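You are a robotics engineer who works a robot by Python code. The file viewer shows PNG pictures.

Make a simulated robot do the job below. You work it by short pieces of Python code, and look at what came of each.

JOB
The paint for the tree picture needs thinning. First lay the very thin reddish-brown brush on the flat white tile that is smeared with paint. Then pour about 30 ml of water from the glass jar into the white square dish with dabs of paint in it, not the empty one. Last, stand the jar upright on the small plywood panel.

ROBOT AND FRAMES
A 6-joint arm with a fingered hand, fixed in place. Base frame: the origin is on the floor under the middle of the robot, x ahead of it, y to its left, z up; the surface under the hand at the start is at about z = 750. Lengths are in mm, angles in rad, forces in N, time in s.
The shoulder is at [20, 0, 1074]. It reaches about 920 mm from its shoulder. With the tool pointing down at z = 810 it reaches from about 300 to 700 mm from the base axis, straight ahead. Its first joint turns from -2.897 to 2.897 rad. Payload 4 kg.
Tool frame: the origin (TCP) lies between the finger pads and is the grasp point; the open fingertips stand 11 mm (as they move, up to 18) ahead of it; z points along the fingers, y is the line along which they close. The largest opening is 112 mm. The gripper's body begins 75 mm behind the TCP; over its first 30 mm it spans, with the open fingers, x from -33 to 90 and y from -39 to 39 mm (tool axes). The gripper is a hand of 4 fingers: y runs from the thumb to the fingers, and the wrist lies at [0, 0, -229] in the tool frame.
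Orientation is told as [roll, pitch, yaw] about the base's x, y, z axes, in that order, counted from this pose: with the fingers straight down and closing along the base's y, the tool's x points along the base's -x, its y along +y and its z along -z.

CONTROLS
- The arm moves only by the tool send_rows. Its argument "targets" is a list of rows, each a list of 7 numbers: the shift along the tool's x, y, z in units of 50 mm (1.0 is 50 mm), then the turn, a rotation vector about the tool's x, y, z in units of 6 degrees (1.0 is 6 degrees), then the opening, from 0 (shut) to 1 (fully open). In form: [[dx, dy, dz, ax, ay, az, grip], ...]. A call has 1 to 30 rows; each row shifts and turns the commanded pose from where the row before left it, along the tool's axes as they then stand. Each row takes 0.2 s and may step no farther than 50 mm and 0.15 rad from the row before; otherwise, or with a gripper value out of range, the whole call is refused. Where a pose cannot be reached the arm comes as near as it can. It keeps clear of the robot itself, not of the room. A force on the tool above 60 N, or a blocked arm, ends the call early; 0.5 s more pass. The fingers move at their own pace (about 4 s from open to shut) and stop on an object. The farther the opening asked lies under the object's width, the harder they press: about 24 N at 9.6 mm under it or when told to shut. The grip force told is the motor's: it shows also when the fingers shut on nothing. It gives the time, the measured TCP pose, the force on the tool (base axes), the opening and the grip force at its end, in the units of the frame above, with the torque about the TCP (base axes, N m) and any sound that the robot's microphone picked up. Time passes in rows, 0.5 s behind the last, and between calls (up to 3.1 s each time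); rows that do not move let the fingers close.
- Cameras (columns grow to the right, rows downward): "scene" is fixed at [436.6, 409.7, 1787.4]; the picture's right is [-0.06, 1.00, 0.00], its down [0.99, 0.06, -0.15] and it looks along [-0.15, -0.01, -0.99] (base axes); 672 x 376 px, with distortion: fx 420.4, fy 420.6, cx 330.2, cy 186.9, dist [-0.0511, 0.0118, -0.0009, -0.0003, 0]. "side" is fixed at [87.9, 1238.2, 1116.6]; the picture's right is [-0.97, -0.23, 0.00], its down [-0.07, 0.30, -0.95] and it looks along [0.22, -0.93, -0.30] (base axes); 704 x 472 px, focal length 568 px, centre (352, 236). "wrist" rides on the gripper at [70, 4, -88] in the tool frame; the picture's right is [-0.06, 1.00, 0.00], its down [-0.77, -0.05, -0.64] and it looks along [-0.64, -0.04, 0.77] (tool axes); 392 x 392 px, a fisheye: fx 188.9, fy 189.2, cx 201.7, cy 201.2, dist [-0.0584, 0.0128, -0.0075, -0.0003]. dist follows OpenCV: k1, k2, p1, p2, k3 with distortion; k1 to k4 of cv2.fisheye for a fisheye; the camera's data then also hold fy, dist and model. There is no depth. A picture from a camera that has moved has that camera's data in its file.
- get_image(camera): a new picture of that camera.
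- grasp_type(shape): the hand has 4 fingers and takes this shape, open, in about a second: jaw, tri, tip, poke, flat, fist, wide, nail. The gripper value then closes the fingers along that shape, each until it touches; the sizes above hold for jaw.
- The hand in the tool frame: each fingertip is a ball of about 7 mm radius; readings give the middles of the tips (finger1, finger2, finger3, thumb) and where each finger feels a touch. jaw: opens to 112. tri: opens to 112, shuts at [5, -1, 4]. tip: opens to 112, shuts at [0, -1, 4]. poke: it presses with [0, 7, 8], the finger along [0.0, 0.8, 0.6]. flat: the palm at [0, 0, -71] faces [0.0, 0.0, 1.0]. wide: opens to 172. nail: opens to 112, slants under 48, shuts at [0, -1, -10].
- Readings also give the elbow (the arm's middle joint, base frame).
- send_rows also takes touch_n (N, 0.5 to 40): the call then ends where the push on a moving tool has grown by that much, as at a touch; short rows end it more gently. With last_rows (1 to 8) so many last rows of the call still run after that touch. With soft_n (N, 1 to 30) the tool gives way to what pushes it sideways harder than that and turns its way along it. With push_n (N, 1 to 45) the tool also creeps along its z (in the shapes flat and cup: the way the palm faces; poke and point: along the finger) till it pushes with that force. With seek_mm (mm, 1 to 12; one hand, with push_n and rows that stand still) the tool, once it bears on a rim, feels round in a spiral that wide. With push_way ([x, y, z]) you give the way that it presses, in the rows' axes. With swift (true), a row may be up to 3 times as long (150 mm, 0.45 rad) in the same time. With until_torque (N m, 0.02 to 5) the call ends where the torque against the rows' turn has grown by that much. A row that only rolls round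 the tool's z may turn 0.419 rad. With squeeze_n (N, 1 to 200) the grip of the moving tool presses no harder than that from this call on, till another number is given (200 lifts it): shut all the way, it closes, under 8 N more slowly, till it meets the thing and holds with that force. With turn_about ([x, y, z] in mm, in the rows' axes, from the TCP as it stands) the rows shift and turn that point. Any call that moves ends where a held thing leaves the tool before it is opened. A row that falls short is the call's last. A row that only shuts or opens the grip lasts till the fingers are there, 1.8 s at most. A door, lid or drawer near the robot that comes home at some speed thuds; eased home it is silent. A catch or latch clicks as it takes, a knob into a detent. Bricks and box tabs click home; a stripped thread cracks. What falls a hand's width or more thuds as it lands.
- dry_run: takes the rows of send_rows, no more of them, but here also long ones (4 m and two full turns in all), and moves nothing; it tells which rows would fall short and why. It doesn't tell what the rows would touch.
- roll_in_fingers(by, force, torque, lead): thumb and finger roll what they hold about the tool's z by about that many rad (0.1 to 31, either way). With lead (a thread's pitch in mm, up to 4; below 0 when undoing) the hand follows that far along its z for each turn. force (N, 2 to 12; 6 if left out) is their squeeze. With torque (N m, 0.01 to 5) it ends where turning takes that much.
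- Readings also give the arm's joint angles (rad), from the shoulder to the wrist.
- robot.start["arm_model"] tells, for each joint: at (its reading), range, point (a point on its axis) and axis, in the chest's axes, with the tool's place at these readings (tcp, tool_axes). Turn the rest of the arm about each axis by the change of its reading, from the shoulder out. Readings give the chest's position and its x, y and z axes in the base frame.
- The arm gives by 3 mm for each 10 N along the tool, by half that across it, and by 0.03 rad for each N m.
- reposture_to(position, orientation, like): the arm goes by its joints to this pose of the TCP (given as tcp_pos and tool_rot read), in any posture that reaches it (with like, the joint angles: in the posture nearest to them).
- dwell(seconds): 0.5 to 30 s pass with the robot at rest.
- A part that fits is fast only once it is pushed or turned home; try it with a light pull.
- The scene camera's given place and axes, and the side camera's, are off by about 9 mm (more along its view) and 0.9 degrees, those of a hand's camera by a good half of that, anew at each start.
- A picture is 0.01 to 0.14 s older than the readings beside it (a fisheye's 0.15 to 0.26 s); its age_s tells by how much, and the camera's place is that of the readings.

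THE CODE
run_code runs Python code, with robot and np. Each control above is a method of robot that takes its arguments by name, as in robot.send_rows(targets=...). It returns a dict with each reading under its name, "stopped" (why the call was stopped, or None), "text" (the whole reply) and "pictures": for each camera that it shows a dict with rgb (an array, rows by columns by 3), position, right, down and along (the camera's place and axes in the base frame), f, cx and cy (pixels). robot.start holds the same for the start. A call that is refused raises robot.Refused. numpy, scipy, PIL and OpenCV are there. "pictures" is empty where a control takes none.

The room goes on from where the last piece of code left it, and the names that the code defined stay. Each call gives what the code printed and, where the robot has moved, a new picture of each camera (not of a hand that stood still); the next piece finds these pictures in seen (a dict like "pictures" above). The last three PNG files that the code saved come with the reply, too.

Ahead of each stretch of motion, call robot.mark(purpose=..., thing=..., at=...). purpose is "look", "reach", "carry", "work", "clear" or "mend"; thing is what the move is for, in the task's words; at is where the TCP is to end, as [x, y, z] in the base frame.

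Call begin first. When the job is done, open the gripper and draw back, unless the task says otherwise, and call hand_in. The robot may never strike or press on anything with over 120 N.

Request:
begin()

```text
The code runs in /workdir/runs/start0.
clock: 0.0
tcp_pos: [269.2, 333.6, 1045.5]
tool_rot: [0.001, 0.001, -0.001]
contact_force: [0.5, -0.6, 0.4]
wrist_torque: [-0.02, 0.05, 0.0]
finger_gap: 112.3
grip_force: 0.1
shape: jaw
fingertips: [[19.5, 61.2, 5.8], [0.0, 62.1, 5.0], [-19.6, 62.2, 5.3], [-0.3, -63.6, 3.2]]
joint angles: [-0.93, 0.318, 0.0, 1.922, 0.0, 0.902, -0.641]
elbow: [111.4, 124.0, 1433.4]
chest position: [0.4, 0.5, 1075.0]
chest axes: [[1.0, -0.0002, 0.0], [0.0002, 1.0, 0.0], [0.0, 0.0, 1.0]]
at 0 s; pictures: scene, wrist, side
```

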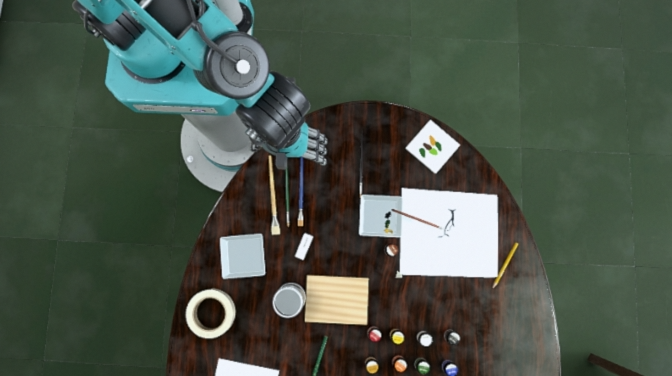

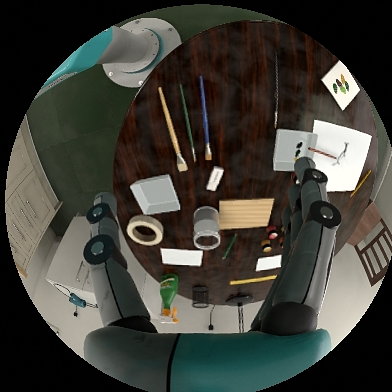

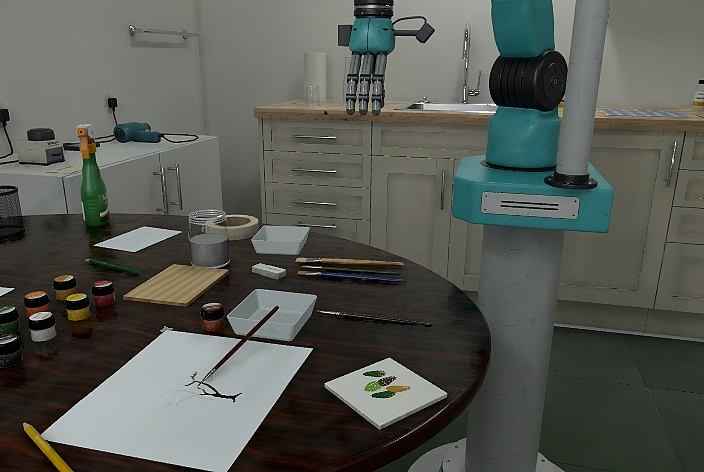

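```python
from PIL import Image
import cv2, os
S=robot.start
print(S.keys())
print(S['arm_model'])
for k,v in S['pictures'].items():
    print(k,{a:b for a,b in v.items() if a!='rgb'})
def crop(p,box,sc,name):
    im=Image.fromarray(p['rgb']).crop(box)
    im=im.resize((im.width*sc,im.height*sc),Image.BICUBIC); im.save(name)
P0=S['pictures']
crop(P0['scene'],(340,100,540,300),5,'a.png')
crop(P0['scene'],(200,210,400,370),5,'b.png')
crop(P0['side'],(110,190,350,420),5,'c.png')
```

```text
dict_keys(['stopped', 'text', 'clock', 'tcp_pos', 'tool_rot', 'contact_force', 'wrist_torque', 'finger_gap', 'grip_force', 'shape', 'fingertips', 'joint angles', 'elbow', 'chest position', 'chest axes', 'pictures', 'arm_model'])
{'at': [-0.92956, 0.31782, 0.0, 1.92178, -0.00017, 0.90199, -0.64106], 'range': [[-2.86234, 2.86234], [-1.46608, 2.05949], [0.0, 0.0], [0.03491, 2.56563], [-1.46608, 1.46608], [-2.00713, 2.00713], [-3.00197, 3.00197]], 'point': [[20.0, 0.0, -164.7], [20.0, 0.0, 0.0], [41.8, 29.2, 110.7], [113.8, 125.7, 357.4], [232.7, 285.0, 247.8], [269.1, 333.8, 199.6], [269.1, 333.8, 129.6]], 'axis': [[0.0, 0.0, -1.0], [-0.8014, 0.5982, 0.0], [0.0, 0.0, 0.0], [-0.8014, 0.5982, 0.0], [-0.3709, -0.4969, -0.7846], [-0.8014, 0.5981, 0.0001], [0.0, 0.0001, -1.0]], 'slides': [False, False, False, False, False, False, False], 'tcp': [269.1, 333.8, -29.1], 'tool_axes': [[-1.0, 0.0001, 0.0], [0.0001, 1.0, 0.0001], [0.0, 0.0001, -1.0]]}
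scene {'position': array([ 436.6,  409.7, 1787.4]), 'right': array([-0.0565,  0.9984,  0.    ]), 'down': array([ 0.9877,  0.0559, -0.1462]), 'along': array([-0.146 , -0.0083, -0.9893]), 'f': 420.4, 'cx': 330.2, 'cy': 186.9, 'fy': 420.6, 'dist': array([-0.0511,  0.0118, -0.0009, -0.0003,  0.    ]), 'model': 'radial', 'age_s': 0.084}
wrist {'position': array([ 199.8,  337.6, 1133.8]), 'right': array([0.0641, 0.9979, 0.0012]), 'down': array([ 0.7654, -0.0499,  0.6416]), 'along': array([ 0.6403, -0.0402, -0.7671]), 'f': 188.9, 'cx': 201.7, 'cy': 201.2, 'fy': 189.2, 'dist': array([-0.0584,  0.0128, -0.0075, -0.0003]), 'model': 'fisheye', 'age_s': 0.227}
side {'position': array([  87.9, 1238.2, 1116.6]), 'right': array([-0.9725, -0.2328,  0.    ]), 'down': array([-0.0707,  0.2953, -0.9528]), 'along': array([ 0.2218, -0.9266, -0.3036]), 'f': 567.7, 'cx': 352.0, 'cy': 236.0, 'age_s': 0.052}
at 0 s; pictures: a.png, b.png, c.png
```

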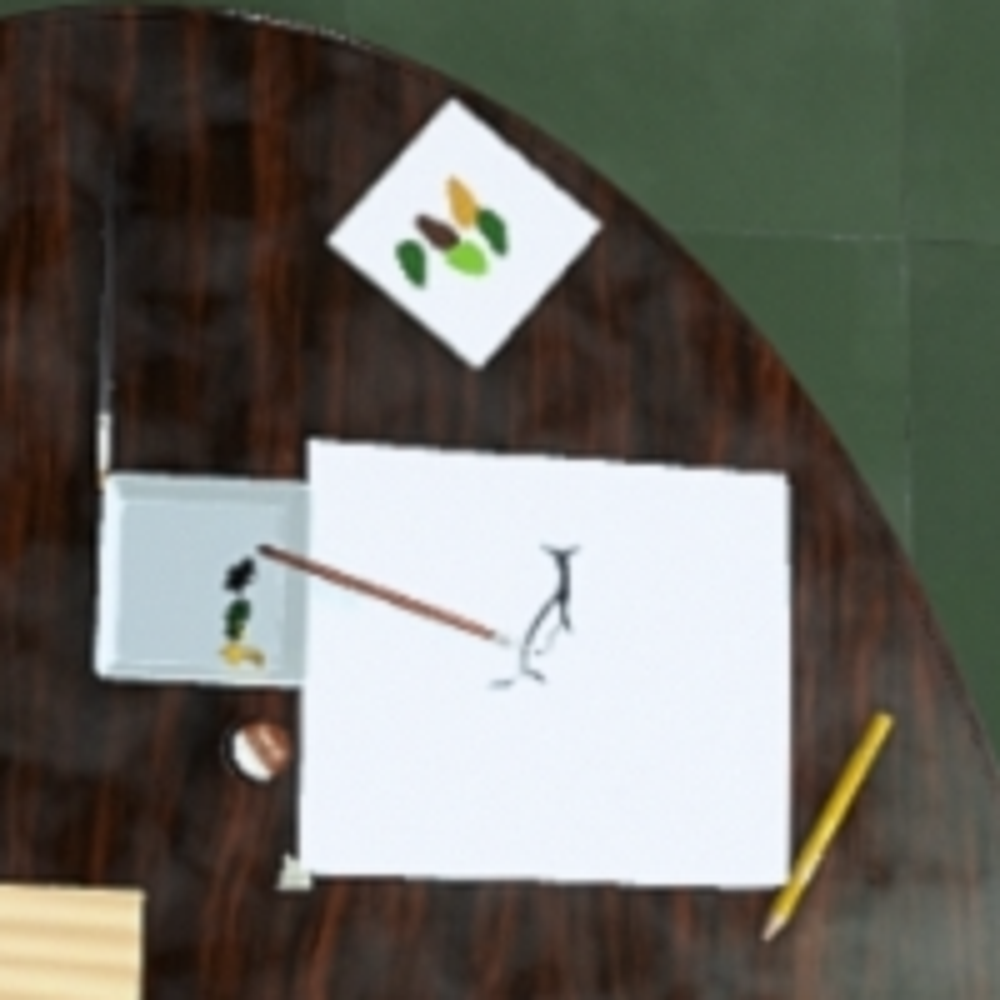

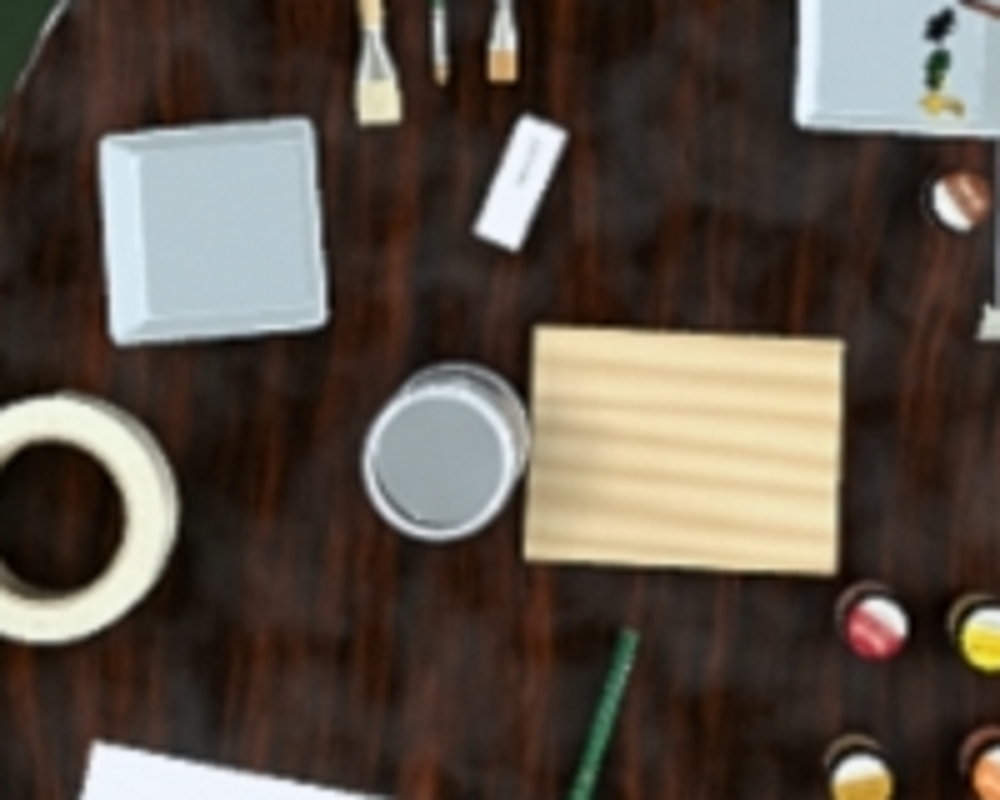

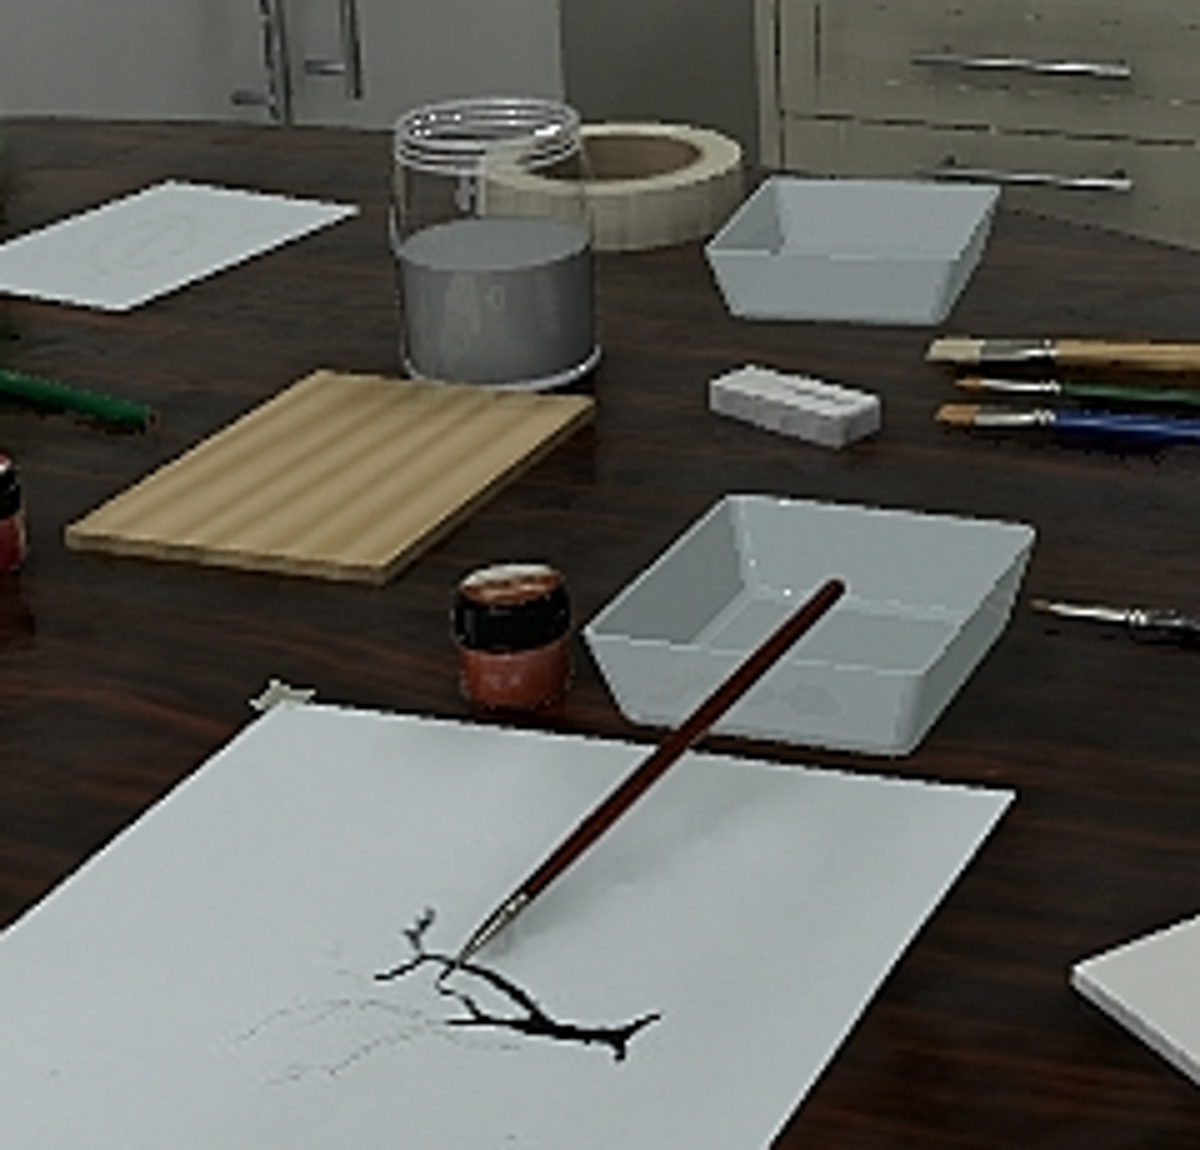

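```python
def avg(cam,n=8):
    ims=[]
    for i in range(n):
        r=robot.get_image(camera=cam); p=r['pictures'][cam]; ims.append(p['rgb'].astype(float))
    p=dict(p); p['rgb']=np.clip(np.mean(ims,0),0,255).astype(np.uint8); return p
A0={c:avg(c,4) for c in ['scene','side','wrist']}
crop(A0['wrist'],(110,50,380,290),5,'a.png')
crop(A0['side'],(300,0,460,130),6,'b.png')
crop(A0['scene'],(230,90,360,200),8,'c.png')
print(robot.get_image(camera='side')['text'])
```

```text
taken
at 0 s; pictures: a.png, b.png, c.png
```

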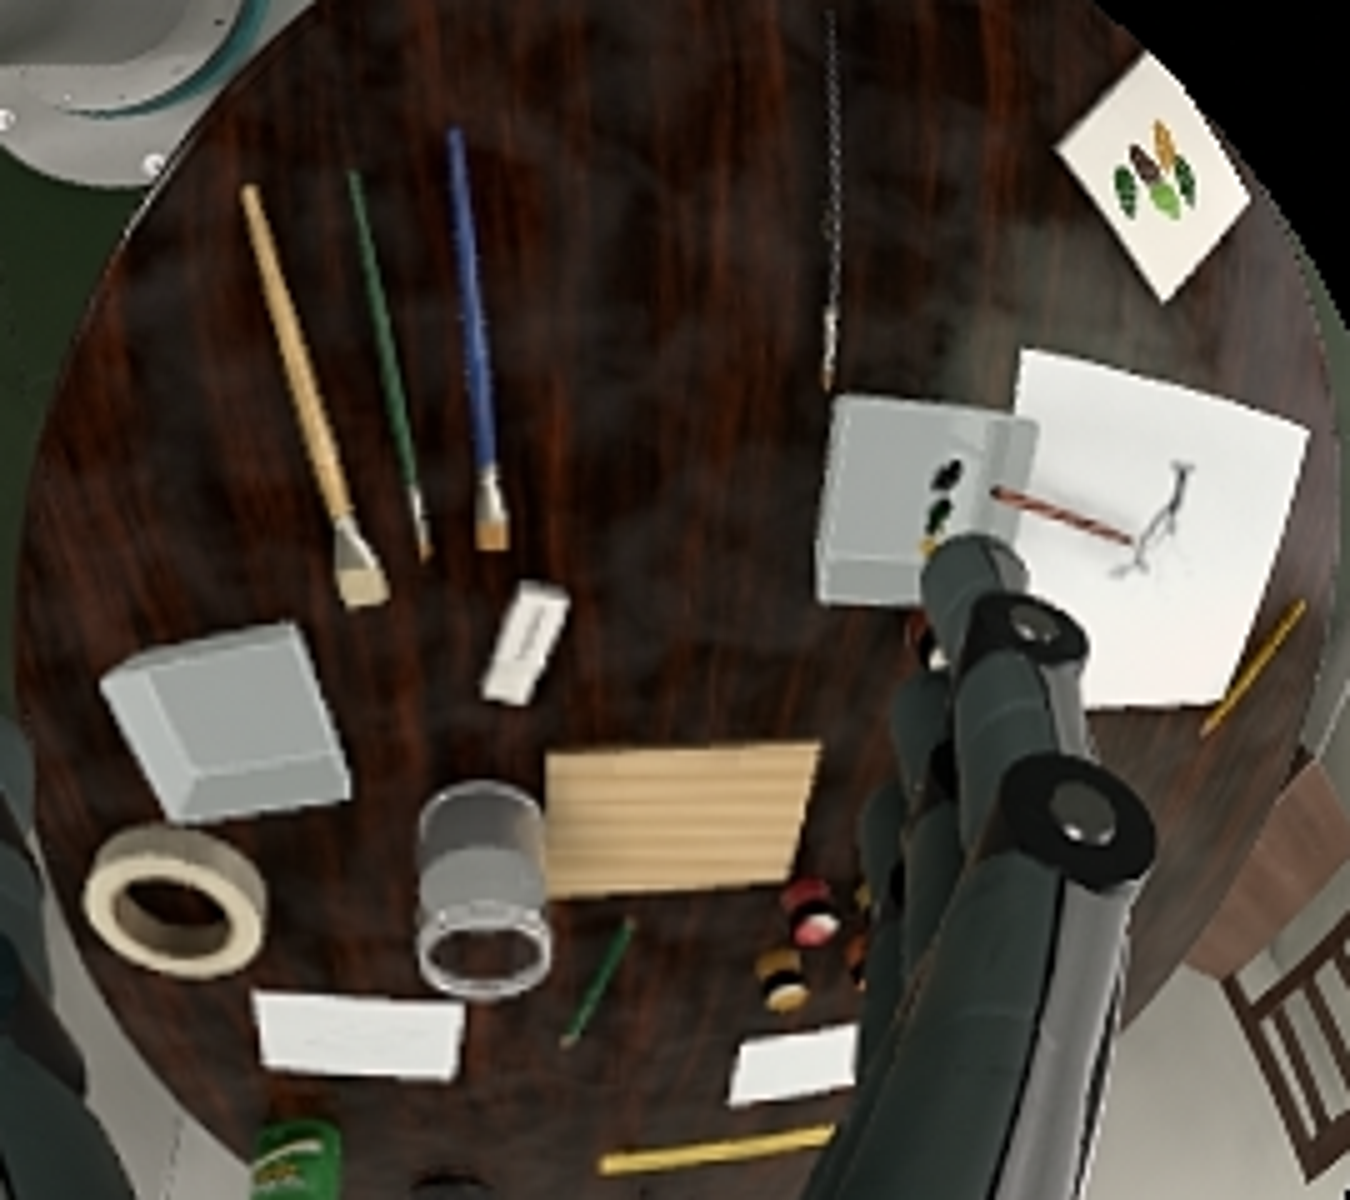

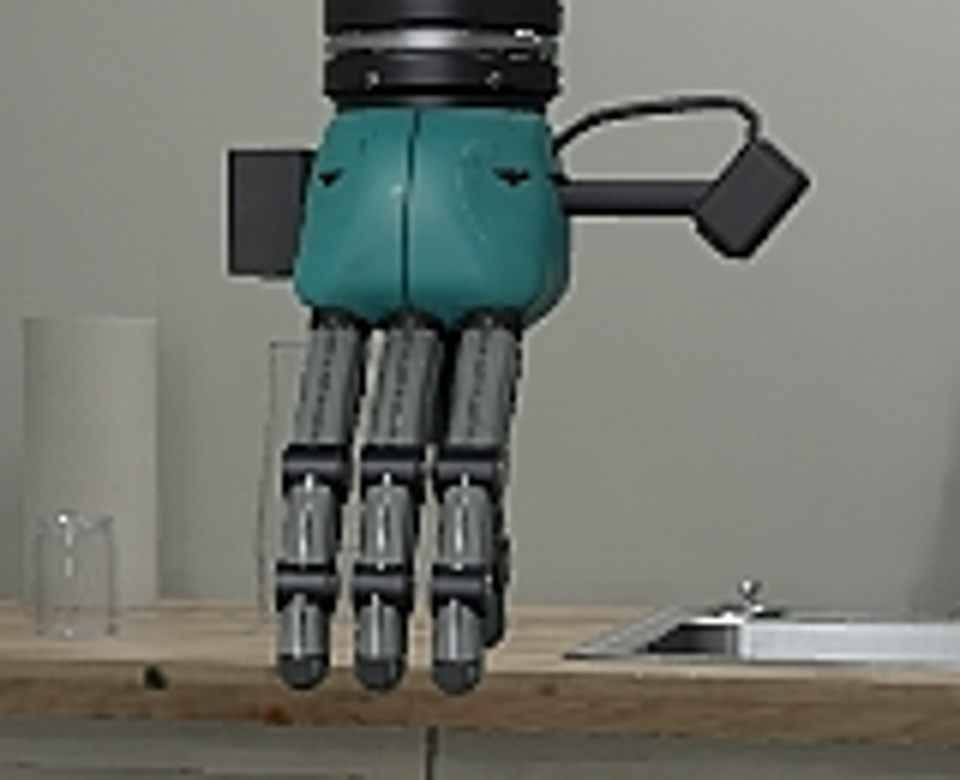

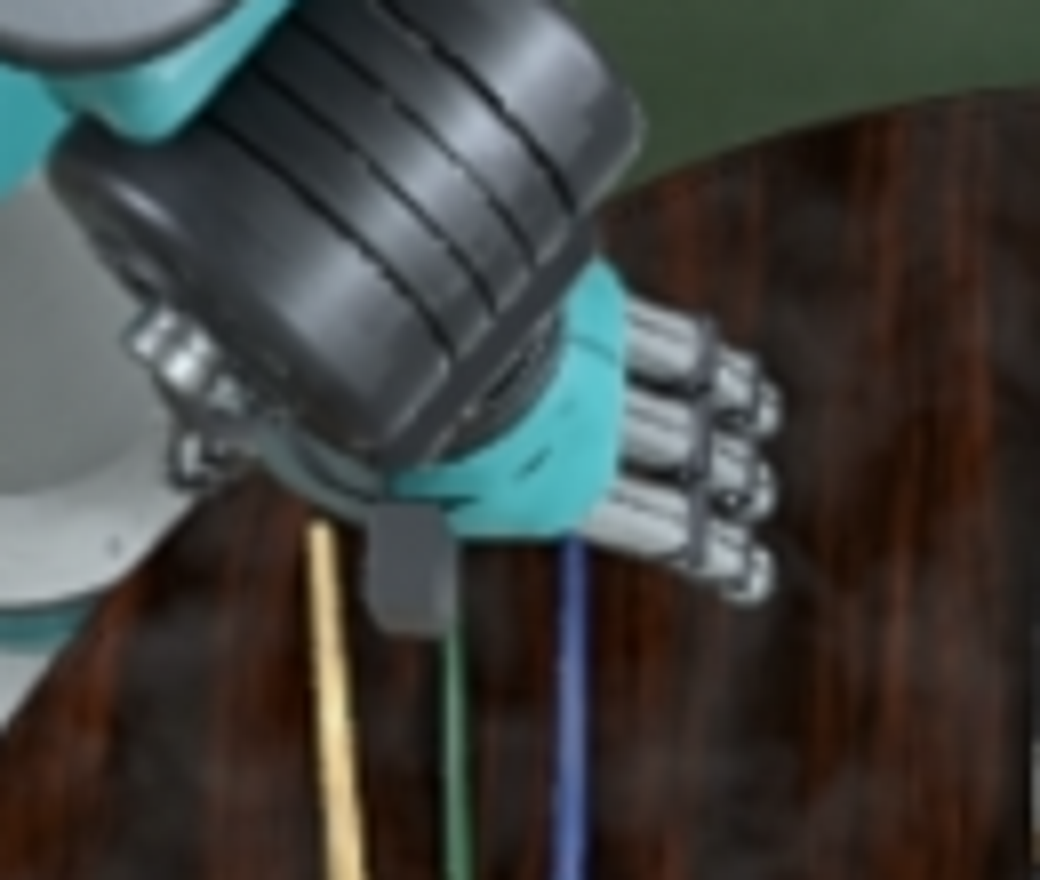

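```python
crop(A0['side'],(280,240,480,440),6,'a.png')
crop(A0['side'],(0,310,280,472),5,'b.png')
crop(A0['side'],(170,195,250,280),12,'c.png')
```

```text
at 0 s; pictures: a.png, b.png, c.png
```

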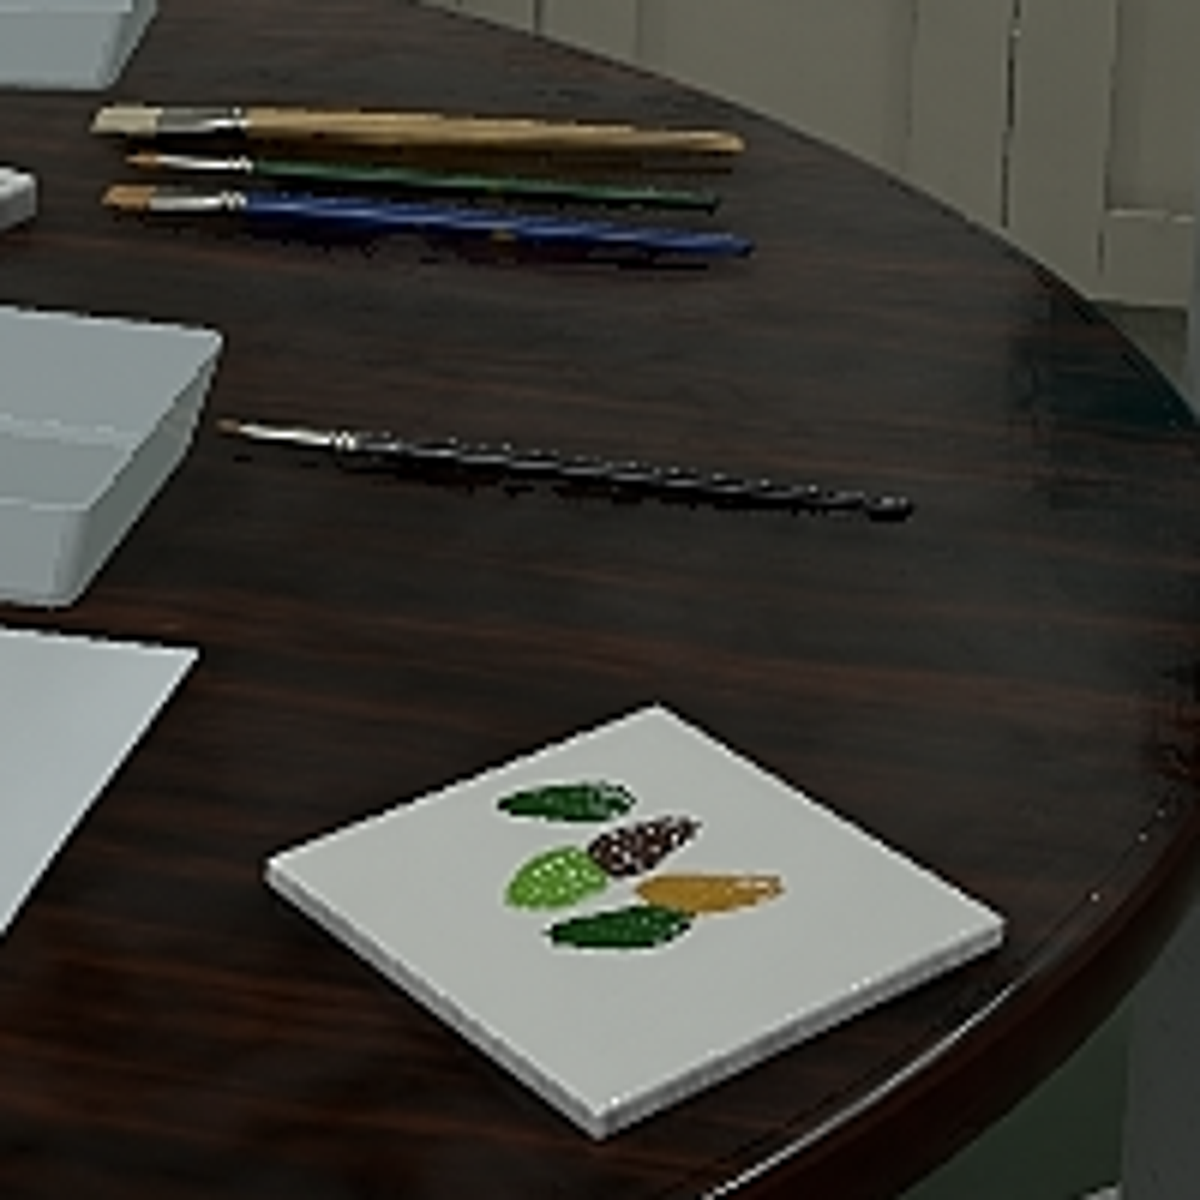

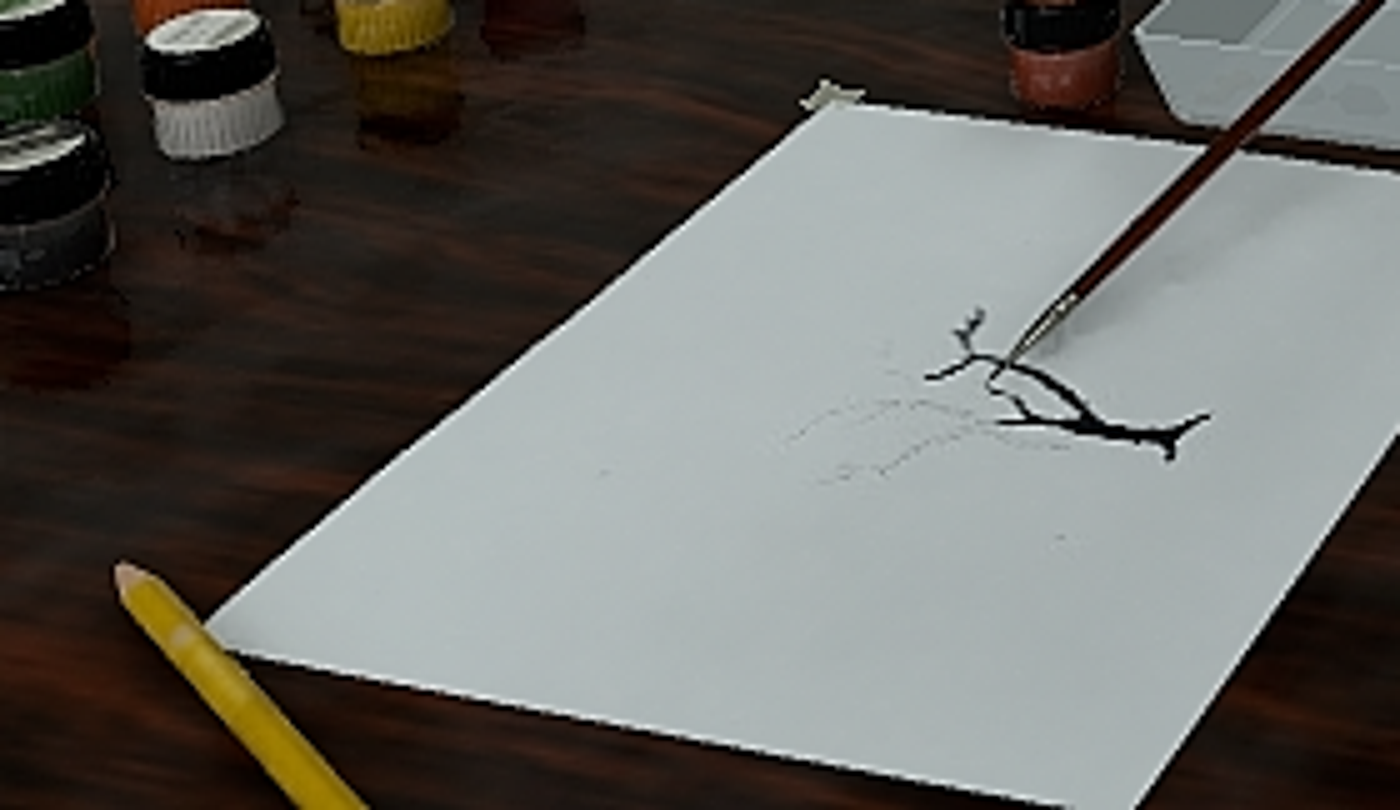

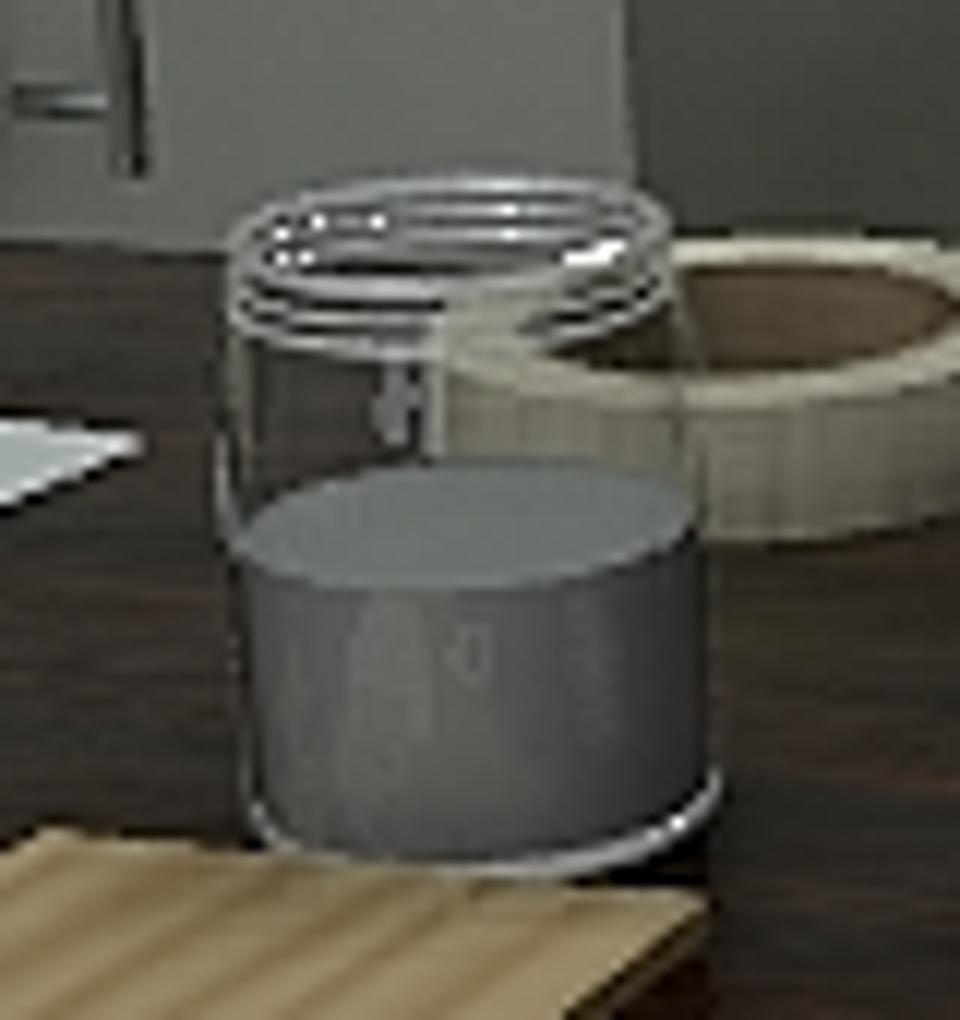

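```python
from scipy.spatial.transform import Rotation as Rot
from scipy.optimize import least_squares
np.set_printoptions(precision=2,suppress=True,linewidth=150)
R0=np.diag([-1.,1,-1])
def toolR(rpy): return Rot.from_euler('xyz',rpy).as_matrix()@R0
def rpy_of(R): return Rot.from_matrix(R@R0.T).as_euler('xyz')
CAL={c:np.zeros(6) for c in ['scene','side','wrist']}
def camname(p):
    m=p.get('model'); return 'wrist' if m=='fisheye' else 'scene' if m=='radial' else 'side'
def campose(p,cal=None):
    c=(cal or CAL)[camname(p)]
    R=np.array([p['right'],p['down'],p['along']]).T
    u,s,vt=np.linalg.svd(R); R=u@vt
    return np.array(p['position'])+R@c[:3], R@Rot.from_rotvec(c[3:]).as_matrix()
def proj(p,X,cal=None):
    t,R=campose(p,cal); X=np.asarray(X,float); Q=(np.atleast_2d(X)-t)@R
    m=p.get('model'); fx=p['f']; fy=p.get('fy',fx)
    if m=='fisheye':
        r=np.hypot(Q[:,0],Q[:,1]); th=np.arctan2(r,Q[:,2]); k=p['dist']
        td=th*(1+k[0]*th**2+k[1]*th**4+k[2]*th**6+k[3]*th**8)
        x=Q[:,0]/r*td; y=Q[:,1]/r*td
    else:
        x=Q[:,0]/Q[:,2]; y=Q[:,1]/Q[:,2]
        if m=='radial':
            k1,k2,p1,p2,k3=p['dist']; r2=x*x+y*y; g=1+k1*r2+k2*r2**2+k3*r2**3
            x,y=x*g+2*p1*x*y+p2*(r2+2*x*x), y*g+p1*(r2+2*y*y)+2*p2*x*y
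    o=np.c_[fx*x+p['cx'],fy*y+p['cy']]
    return o[0] if X.ndim==1 else o
def ray(p,uv):
    t,R=campose(p); fx=p['f']; fy=p.get('fy',fx); m=p.get('model')
    x=(uv[0]-p['cx'])/fx; y=(uv[1]-p['cy'])/fy
    if m=='fisheye':
        td=np.hypot(x,y); k=p['dist']; th=td
        for i in range(50): th=td/(1+k[0]*th**2+k[1]*th**4+k[2]*th**6+k[3]*th**8)
        d=np.array([x/td*np.sin(th),y/td*np.sin(th),np.cos(th)])
    else:
        if m=='radial':
            x,y=cv2.undistortPoints(np.array([[[x,y]]]),np.eye(3),np.array(p['dist']))[0,0]
        d=np.array([x,y,1.])
    d=R@d; return t,d/np.linalg.norm(d)
def onz(p,uv,z):
    t,d=ray(p,uv); return t+d*(z-t[2])/d[2]
def C(x0,y0,sc): return lambda X,Y:(x0+X/sc,y0+Y/sc)
sa=C(340,100,5); sb=C(200,210,5); dc=C(110,190,5); da=C(280,240,6); db=C(0,310,5); wa=C(110,50,5); dh=C(300,0,6); sh=C(230,90,8)
sc_,sd_,wr_=A0['scene'],A0['side'],A0['wrist']
OBS={}
def add(n,p,uv,s=0.5): OBS.setdefault(n,[]).append((p,np.array(uv),s))
for n,a,b,c in [
 ('tileT',sa(453,96),da(1005,921),None),('tileR',sa(603,226),da(598,1115),wa(1251,200)),('tileB',sa(479,371),da(264,863),wa(1165,303)),('tileL',sa(327,241),da(657,703),wa(1057,148)),
 ('papTL',sa(308,437),da(200,649),wa(1021,348)),('papTR',sa(789,474),None,wa(1310,432)),('papBR',sa(790,886),db(183,641),wa(1218,703)),('papBL',sa(300,874),db(833,101),None),
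 ('panTL',sb(535,324),dc(597,396),wa(546,753)),('panTR',sb(845,340),dc(383,570),wa(822,742)),('panBR',sb(836,575),dc(66,533),wa(790,880)),('panBL',sb(525,559),dc(318,370),wa(548,899)),
 ('dishTL',sa(106,472),dc(1038,523),wa(835,394)),('dishBL',sa(95,680),dc(728,493),wa(816,604)),('dishTR',None,dc(923,676),wa(1041,418)),
 ('edBL',sb(112,348),dc(772,176),wa(172,825)),('edTL',sb(98,134),dc(1002,184),wa(100,681)),('edTR',sb(313,115),dc(957,261),wa(293,622)),('edBR',sb(330,327),dc(705,251),wa(352,798)),
 ('p2TL',sb(93,741),dc(170,180),wa(252,991)),('blueE',None,da(755,247),wa(455,128)),('yelE',sh(318,521),da(745,143),wa(249,186)),
 ('brE',sa(259,548),dc(840,582),wa(992,491)),('brF',sa(495,636),dc(527,896),wa(1132,541)),('pencil',sa(766,941),db(118,560),wa(1202,738)),
 ]:
    if a: add(n,sc_,a)
    if b: add(n,sd_,b)
    if c: add(n,wr_,c)
T0=np.array(S['tcp_pos']); RT0=toolR(S['tool_rot'])
ft=[T0+RT0@np.array(f) for f in S['fingertips']]
KN=[(sd_,dh(457,667),ft[0],.5),(sd_,dh(380,665),ft[1],.5),(sd_,dh(302,664),ft[2],.5),
    (sc_,sh(752,412),ft[0],1.),(sc_,sh(748,494),ft[1],1.),(sc_,sh(744,578),ft[2],1.),
    (wr_,wa(970,582),ft[0],2.)]
for p,uv,X,s in KN: print(camname(p),np.array(uv),proj(p,X))
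GROUPS={'tile':['tileT','tileR','tileB','tileL'],'pap':['papTL','papTR','papBR','papBL','p2TL'],'pan':['panTL','panTR','panBR','panBL'],'dish':['dishTL','dishBL','dishTR','dishBR','edBL','edTL','edTR','edBR']}
ZP=[('papTL',750.5,3)]
def tri(obs):
    A=np.zeros((3,3)); b=np.zeros(3)
    for o in obs:
        t,d=ray(o[0],o[1]); M=np.eye(3)-np.outer(d,d); A+=M; b+=M@t
    return np.linalg.solve(A,b)
def bundle(verbose=True):
    global PT
    names=[n for n in OBS if len(OBS[n])>1]; cams=['scene','side','wrist']
    x0=np.concatenate([CAL[c] for c in cams]+[tri(OBS[n]) for n in names])
    def un(x): return {c:x[6*i:6*i+6] for i,c in enumerate(cams)},{n:x[18+3*i:21+3*i] for i,n in enumerate(names)}
    pics={}
    for n in names:
        for p,uv,s in OBS[n]: pics.setdefault(id(p),(p,[]))[1].append((n,uv,s))
    def f(x):
        cal,pt=un(x); r=[]
        for c in cams:
            k=.55 if c=='wrist' else 1
            r+=list(cal[c][:3]/(np.array([5,5,8])*k))+list(cal[c][3:]/(.009*k))
        for p,l in pics.values():
            r+=list(((proj(p,np.array([pt[n] for n,_,_ in l]),cal)-np.array([u for _,u,_ in l]))/np.array([[s] for _,_,s in l])).ravel())
        for p,uv,X,s in KN: r+=list((proj(p,X,cal)-uv)/s)
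        for g in GROUPS.values():
            z=np.array([pt[n][2] for n in g if n in pt]); r+=list((z-z.mean())/.3)
        for n,z,s in ZP: r.append((pt[n][2]-z)/s)
        return np.array(r)
    s=least_squares(f,x0,loss='soft_l1',f_scale=1.5,x_scale='jac')
    cal,PT=un(s.x); CAL.update(cal)
    if verbose:
        for c in cams: print(c,cal[c][:3],np.degrees(cal[c][3:]))
        for n in names: print(n,PT[n],[np.round(np.linalg.norm(proj(p,PT[n])-uv),1).item() for p,uv,_ in OBS[n]])
        print([np.round(proj(p,X)-uv,1) for p,uv,X,s in KN])
bundle()
```

```text
side [376.17 111.17] [378.29 109.54]
side [363.33 110.83] [365.29 108.77]
side [350.33 110.67] [352.45 108.72]
scene [324.  141.5] [327.85 145.2 ]
scene [323.5  151.75] [327.72 155.57]
scene [323.   162.25] [327.14 166.19]
wrist [304.  166.4] [299.29 160.71]
scene [  1.07  -0.24 -13.54] [-0.6   0.41  0.74]
side [ 4.15 -2.54  6.76] [ 0.1   0.04 -0.45]
wrist [ 0.19 -3.43  4.22] [-0.1  -0.13 -0.1 ]
tileT [108.56 661.98 754.59] [0.5, 0.2]
tileR [172.05 739.28 754.68] [0.3, 0.3, 0.3]
tileB [249.57 677.02 754.53] [0.6, 0.2, 0.4]
tileL [186.38 598.08 754.58] [0.3, 0.1, 0.3]
papTL [289.07 590.89 749.55] [0.6, 0.2, 0.2]
papTR [296.7  837.27 749.59] [0.3, 0.5]
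papBR [502.89 835.87 749.55] [0.3, 0.1, 0.7]
papBL [504.2  591.82 749.47] [0.4, 0.4]
panTL [515.22 362.75 753.98] [0.4, 0.6, 0.3]
panTR [515.61 514.69 753.94] [0.0, 0.1, 0.2]
panBR [626.28 514.3  753.94] [0.7, 0.4, 0.4]
panBL [626.38 363.17 753.99] [0.1, 0.3, 0.5]
dishTL [314.28 484.4  777.95] [1.1, 0.9, 1.1]
dishBL [414.05 485.29 777.93] [0.3, 0.1, 0.2]
dishTR [315.32 588.43 777.99] [0.3, 0.4]
edBL [531.53 161.47 777.88] [0.7, 0.8, 0.2]
edTL [433.1  148.58 777.94] [0.7, 0.2, 0.9]
edTR [417.32 250.88 777.85] [0.3, 0.6, 2.1]
edBR [517.09 264.1  777.9 ] [0.9, 0.5, 0.5]
p2TL [725.23 158.96 749.63] [0.9, 38.1, 0.6]
blueE [205.04 335.37 752.72] [0.4, 0.6]
yelE [220.15 253.85 753.44] [0.3, 0.4, 0.6]
brE [348.47 561.14 789.46] [0.1, 0.1, 0.2]
brF [383.08 684.45 758.24] [0.6, 0.3, 0.2]
pencil [529.2  822.77 754.78] [0.3, 0.1, 0.3]
[array([0.1, 0.3]), array([-0.1, -0.2]), array([-0. , -0.2]), array([-0.2,  0.1]), array([0.3, 0.1]), array([0.3, 0. ]), array([-0.8, -1.6])]
at 0 s; pictures: none, as the robot has not moved
```

```python
OBS['p2TL'][1]=(sd_,np.array(dc(361,210)),.5)
bundle(False); print(CAL, PT['brE'],PT['brF'],PT['p2TL'])
AM=S['arm_model']; CH=np.array([0,0,1074.7])
def fk(q,full=False):
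    R=np.eye(3); t=np.zeros(3); pts=[]
    for i in range(7):
        a=np.array(AM['axis'][i]); p=np.array(AM['point'][i]); pts.append(R@p+t+CH)
        if np.linalg.norm(a)<.5: continue
        Ri=Rot.from_rotvec(a/np.linalg.norm(a)*(q[i]-AM['at'][i])).as_matrix()
        t=t+R@(p-Ri@p); R=R@Ri
    o=(R@np.array(AM['tcp'])+t+CH, R@np.array(AM['tool_axes']).T)
    return o+(pts,) if full else o
IDX=[0,1,3,4,5,6]; RG=np.array(AM['range'])
def ik(P,R,q0):
    def f(x):
        q=np.zeros(7); q[IDX]=x; p,r=fk(q)
        return np.r_[p-P,200*Rot.from_matrix(r@R.T).as_rotvec()]
    s=least_squares(f,np.clip(np.array(q0)[IDX],RG[IDX,0]+1e-3,RG[IDX,1]-1e-3),bounds=(RG[IDX,0],RG[IDX,1]))
    q=np.zeros(7); q[IDX]=s.x; return q,np.linalg.norm(s.fun)
def Rlean(az,lean,spin=0):
    # tool leaning so that its z points outward along azimuth az (deg)
    return Rot.from_euler('z',az,degrees=True).as_matrix()@Rot.from_euler('y',-lean,degrees=True).as_matrix()@R0@Rot.from_euler('z',spin,degrees=True).as_matrix()
bd=PT['brF']-PT['brE']; print(np.linalg.norm(bd)); bd/=np.linalg.norm(bd)
print('az',np.degrees(np.arctan2(bd[1],bd[0])),'slope',np.degrees(np.arcsin(bd[2])))
for L in [150,155,160,165,170]: print(L,PT['brE']+bd*L,(proj(sd_,PT['brE']+bd*L)-[0,310])*5)
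G=PT['brE']+bd*80
q0=S['joint angles']
for lean in [8,12,15,18,22]:
    print(lean,ik(G+[0,0,4],Rlean(74.3,lean),q0))
tc=np.mean([PT[n] for n in GROUPS['tile']],0); print(tc)
print(ik(tc+[0,0,11],Rlean(95,30),q0))
dj=C(170,195,12)
top=tri([(sc_,sb(441,463)),(sd_,dj(452,237)),(wr_,wa(485,950))]); print('jar top',top)
print('water',tri([(sd_,dj(467,526)),(wr_,wa(483,896))]))
```

```text
{'scene': array([  0.46,  -0.34, -12.46,  -0.01,   0.01,   0.01]), 'side': array([ 4.6 , -0.3 ,  7.49,  0.  , -0.  , -0.01]), 'wrist': array([ 0.43, -3.22,  4.47, -0.  , -0.  , -0.  ])} [348.94 561.11 789.73] [383.55 684.32 758.45] [723.71 159.39 749.44]
131.74200133498007
az 74.30889254660624 slope -13.73255559101925
150 [388.35 701.39 754.12] [1024.67  346.36]
155 [389.66 706.07 752.93] [1010.37  360.59]
160 [390.98 710.75 751.74] [995.91 374.99]
165 [392.29 715.42 750.56] [981.28 389.54]
170 [393.61 720.1  749.37] [966.49 404.26]
8 (array([-1.05,  1.58,  0.  ,  0.22, -0.09,  1.19, -1.73]), np.float64(3.295143583033356))
12 (array([-1.04,  1.44,  0.  ,  0.56, -0.09,  0.94, -1.75]), np.float64(1.658716299257733e-13))
15 (array([-1.04,  1.38,  0.  ,  0.71, -0.1 ,  0.8 , -1.75]), np.float64(2.451064481389183e-13))
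18 (array([-1.03,  1.33,  0.  ,  0.83, -0.1 ,  0.67, -1.76]), np.float64(3.011358497781029e-13))
22 (array([-1.02,  1.29,  0.  ,  0.95, -0.12,  0.52, -1.77]), np.float64(1.5241427146775543e-12))
[179.82 669.27 754.4 ]
(array([-1.25,  1.19,  0.  ,  1.33, -0.2 ,  0.14, -1.9 ]), np.float64(1.841613345821289e-12))
jar top [569.93 327.25 840.79]
water [572.87 326.21 797.39]
at 0 s; pictures: none, as the robot has not moved
```

```python
from scipy.spatial.transform import Slerp
CP=np.array(S['tcp_pos']); CR=R0.copy(); CG=1.0; LAST=S
def rows_for(poses,P=None,R=None):
    P=CP.copy() if P is None else P; R=CR.copy() if R is None else R; rows=[]
    for p,r,g in poses:
        rows.append([float(v) for v in np.r_[R.T@(p-P)/50,np.degrees(Rot.from_matrix(R.T@r).as_rotvec())/6,g]]); P,R=np.array(p),r
    return rows
def ease(n,a=.3):
    t=(np.arange(n)+.5)/n; v=np.minimum(1,np.minimum(t,1-t)/a) if a>0 else np.ones(n); return np.cumsum(v)/v.sum()
def line(P1,R1,g,n,P=None,R=None,a=.3,ctrl=None):
    P=CP if P is None else P; R=CR if R is None else R; P1=np.array(P1,float)
    sl=Slerp([0,1],Rot.from_matrix([R,R1])); out=[]
    for s in np.clip(ease(n,a),0,1):
        pts=[P]+[np.array(c,float) for c in (ctrl or [])]+[P1]
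        while len(pts)>1: pts=[(1-s)*u+s*v for u,v in zip(pts[:-1],pts[1:])]
        out.append((pts[0],sl(s).as_matrix(),g))
    return out
def go(poses,quiet=False,**kw):
    global CP,CR,CG,LAST
    r=robot.send_rows(targets=rows_for(poses),**kw); LAST=r
    CP,CR,CG=np.array(poses[-1][0]),poses[-1][1],poses[-1][2]
    if r['stopped']:
        print('STOPPED',r['stopped']); CP=np.array(r['tcp_pos']); CR=toolR(r['tool_rot'])
    if not quiet: print(r['text']); print('cmd',CP,np.round(rpy_of(CR),3).tolist())
    return r
RB=Rlean(74.3,14)
G=PT['brE']+bd*80
pre=G-RB[:,2]*50
path=line(pre,RB,.32,14,ctrl=[pre-RB[:,2]*110])
print(robot.dry_run(targets=rows_for(path+line(G,RB,.32,3,pre,RB)))['text'])
robot.mark(purpose='reach',thing='very thin reddish-brown brush',at=(G-RB[:,2]*4).tolist())
print(robot.grasp_type(shape='tip')['text'])
r=go(path)
```

```text
every row is in reach
fingertips at the last pose, as now bent (base frame): [[306.0, 636.0, 761.0], [311.0, 654.0, 765.0], [316.0, 672.0, 770.0], [432.0, 620.0, 767.0]]
clock: 0.9
tcp_pos: [269.1, 333.6, 1045.5]
tool_rot: [0.001, 0.001, -0.001]
contact_force: [0.8, -1.1, 0.2]
wrist_torque: [0.01, 0.04, -0.02]
finger_gap: 112.3
grip_force: 0.1
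shape: tip
fingertips: [[18.9, 85.1, -8.8], [0.0, 62.1, 5.0], [-18.8, 84.8, -8.8], [-0.3, -63.6, 3.2]]
joint angles: [-0.93, 0.318, 0.0, 1.922, 0.0, 0.902, -0.641]
elbow: [111.4, 124.0, 1433.4]
chest position: [0.4, 0.5, 1075.0]
chest axes: [[1.0, 0.0, 0.0], [0.0, 1.0, 0.0], [0.0, 0.0, 1.0]]
Traceback (most recent call last):
  File "code6", line 34, in <module>
    r=go(path)
  File "code6", line 21, in go
    r=robot.send_rows(targets=rows_for(poses),**kw); LAST=r
Refused: row 5 steps farther than a row can; nothing moved
at 1 s; pictures: scene, wrist, side
```

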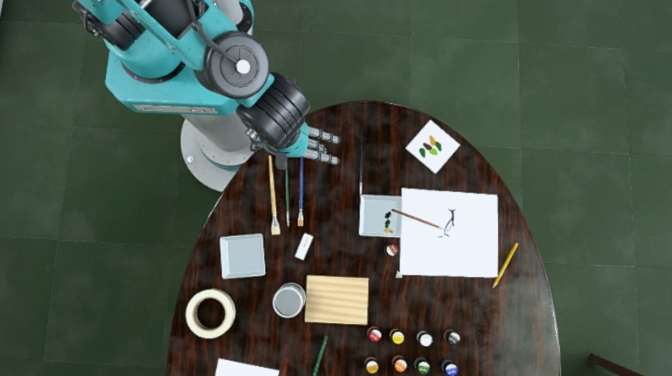

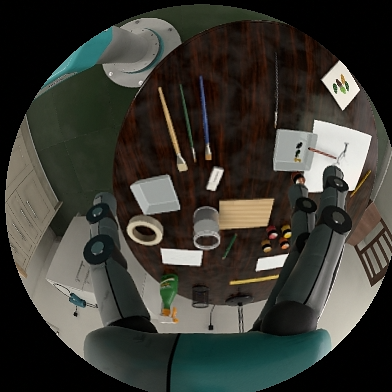

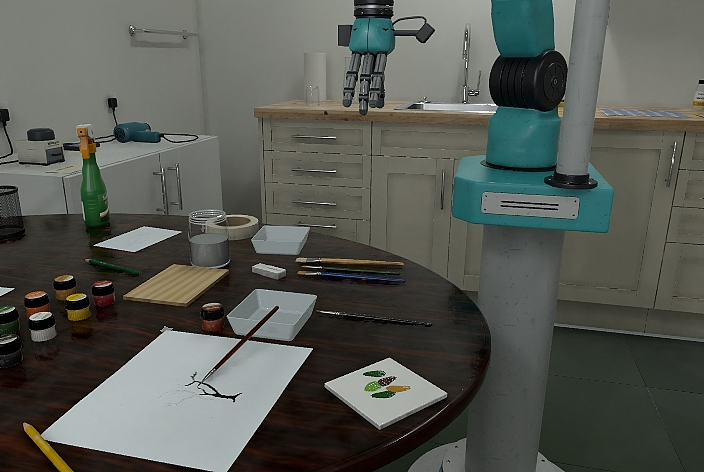

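```python
def chk(path):
    a=np.array(rows_for(path)); return len(a),np.linalg.norm(a[:,:3],axis=1).max()*50,np.radians(np.linalg.norm(a[:,3:6],axis=1).max()*6)
path=line(pre,RB,.28,17,ctrl=[pre-RB[:,2]*110]); print(chk(path))
r=go(path)
A1={c:avg(c,3) for c in ['scene','side','wrist']}; S1=r
def tips(r):
    return np.array([np.array(r['tcp_pos'])+toolR(r['tool_rot'])@np.array(f) for f in r['fingertips']])
def over(p,box,sc,name,pts=(),lines=(),gam=1):
    rgb=p['rgb'] if gam==1 else (255*(p['rgb']/255.)**gam).astype(np.uint8)
    im=np.array(Image.fromarray(rgb).crop(box).resize(((box[2]-box[0])*sc,(box[3]-box[1])*sc),Image.BICUBIC))
    for X in pts:
        u=(proj(p,np.array(X,float))-box[:2])*sc; cv2.drawMarker(im,(int(u[0]),int(u[1])),(0,255,0),cv2.MARKER_CROSS,12,1)
    for L in lines:
        u=(proj(p,np.array(L,float))-box[:2])*sc; cv2.polylines(im,[np.round(u).astype(np.int32)],False,(255,0,255),1)
    Image.fromarray(im).save(name)
pts=[PT['brE'],PT['brF'],G,PT['dishTL'],PT['dishTR'],PT['dishBL'],PT['papTL'],PT['papTR'],PT['papBL']]+list(tips(r))
over(A1['wrist'],(0,0,392,392),3,'a.png',pts)
over(A1['side'],(170,210,370,410),6,'b.png',pts)
```

```text
(17, np.float64(41.40200900227449), np.float64(0.11059771196274798))
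clock: 4.7
tcp_pos: [368.9, 624.9, 819.4]
tool_rot: [-0.003, -0.239, 1.296]
contact_force: [-0.3, 0.4, 0.0]
wrist_torque: [0.0, -0.01, -0.05]
finger_gap: 31.0
grip_force: 0.1
shape: tip
fingertips: [[19.1, 84.1, -8.6], [0.2, 22.3, 3.9], [-18.9, 83.9, -9.3], [0.3, -24.1, 3.3]]
joint angles: [-1.035, 1.255, 0.0, 0.841, -0.086, 0.81, -1.763]
elbow: [217.3, 327.4, 1159.6]
joints allow a turn about the tool's z of: [4.712, -1.222]
chest position: [0.4, 0.5, 1075.0]
chest axes: [[1.0, 0.0, 0.0], [0.0, 1.0, 0.0], [0.0, 0.0, 1.0]]
cmd [366.69 624.28 819.25] [0.0, -0.244, 1.297]
at 5 s; pictures: scene, wrist, side, a.png, b.png
```

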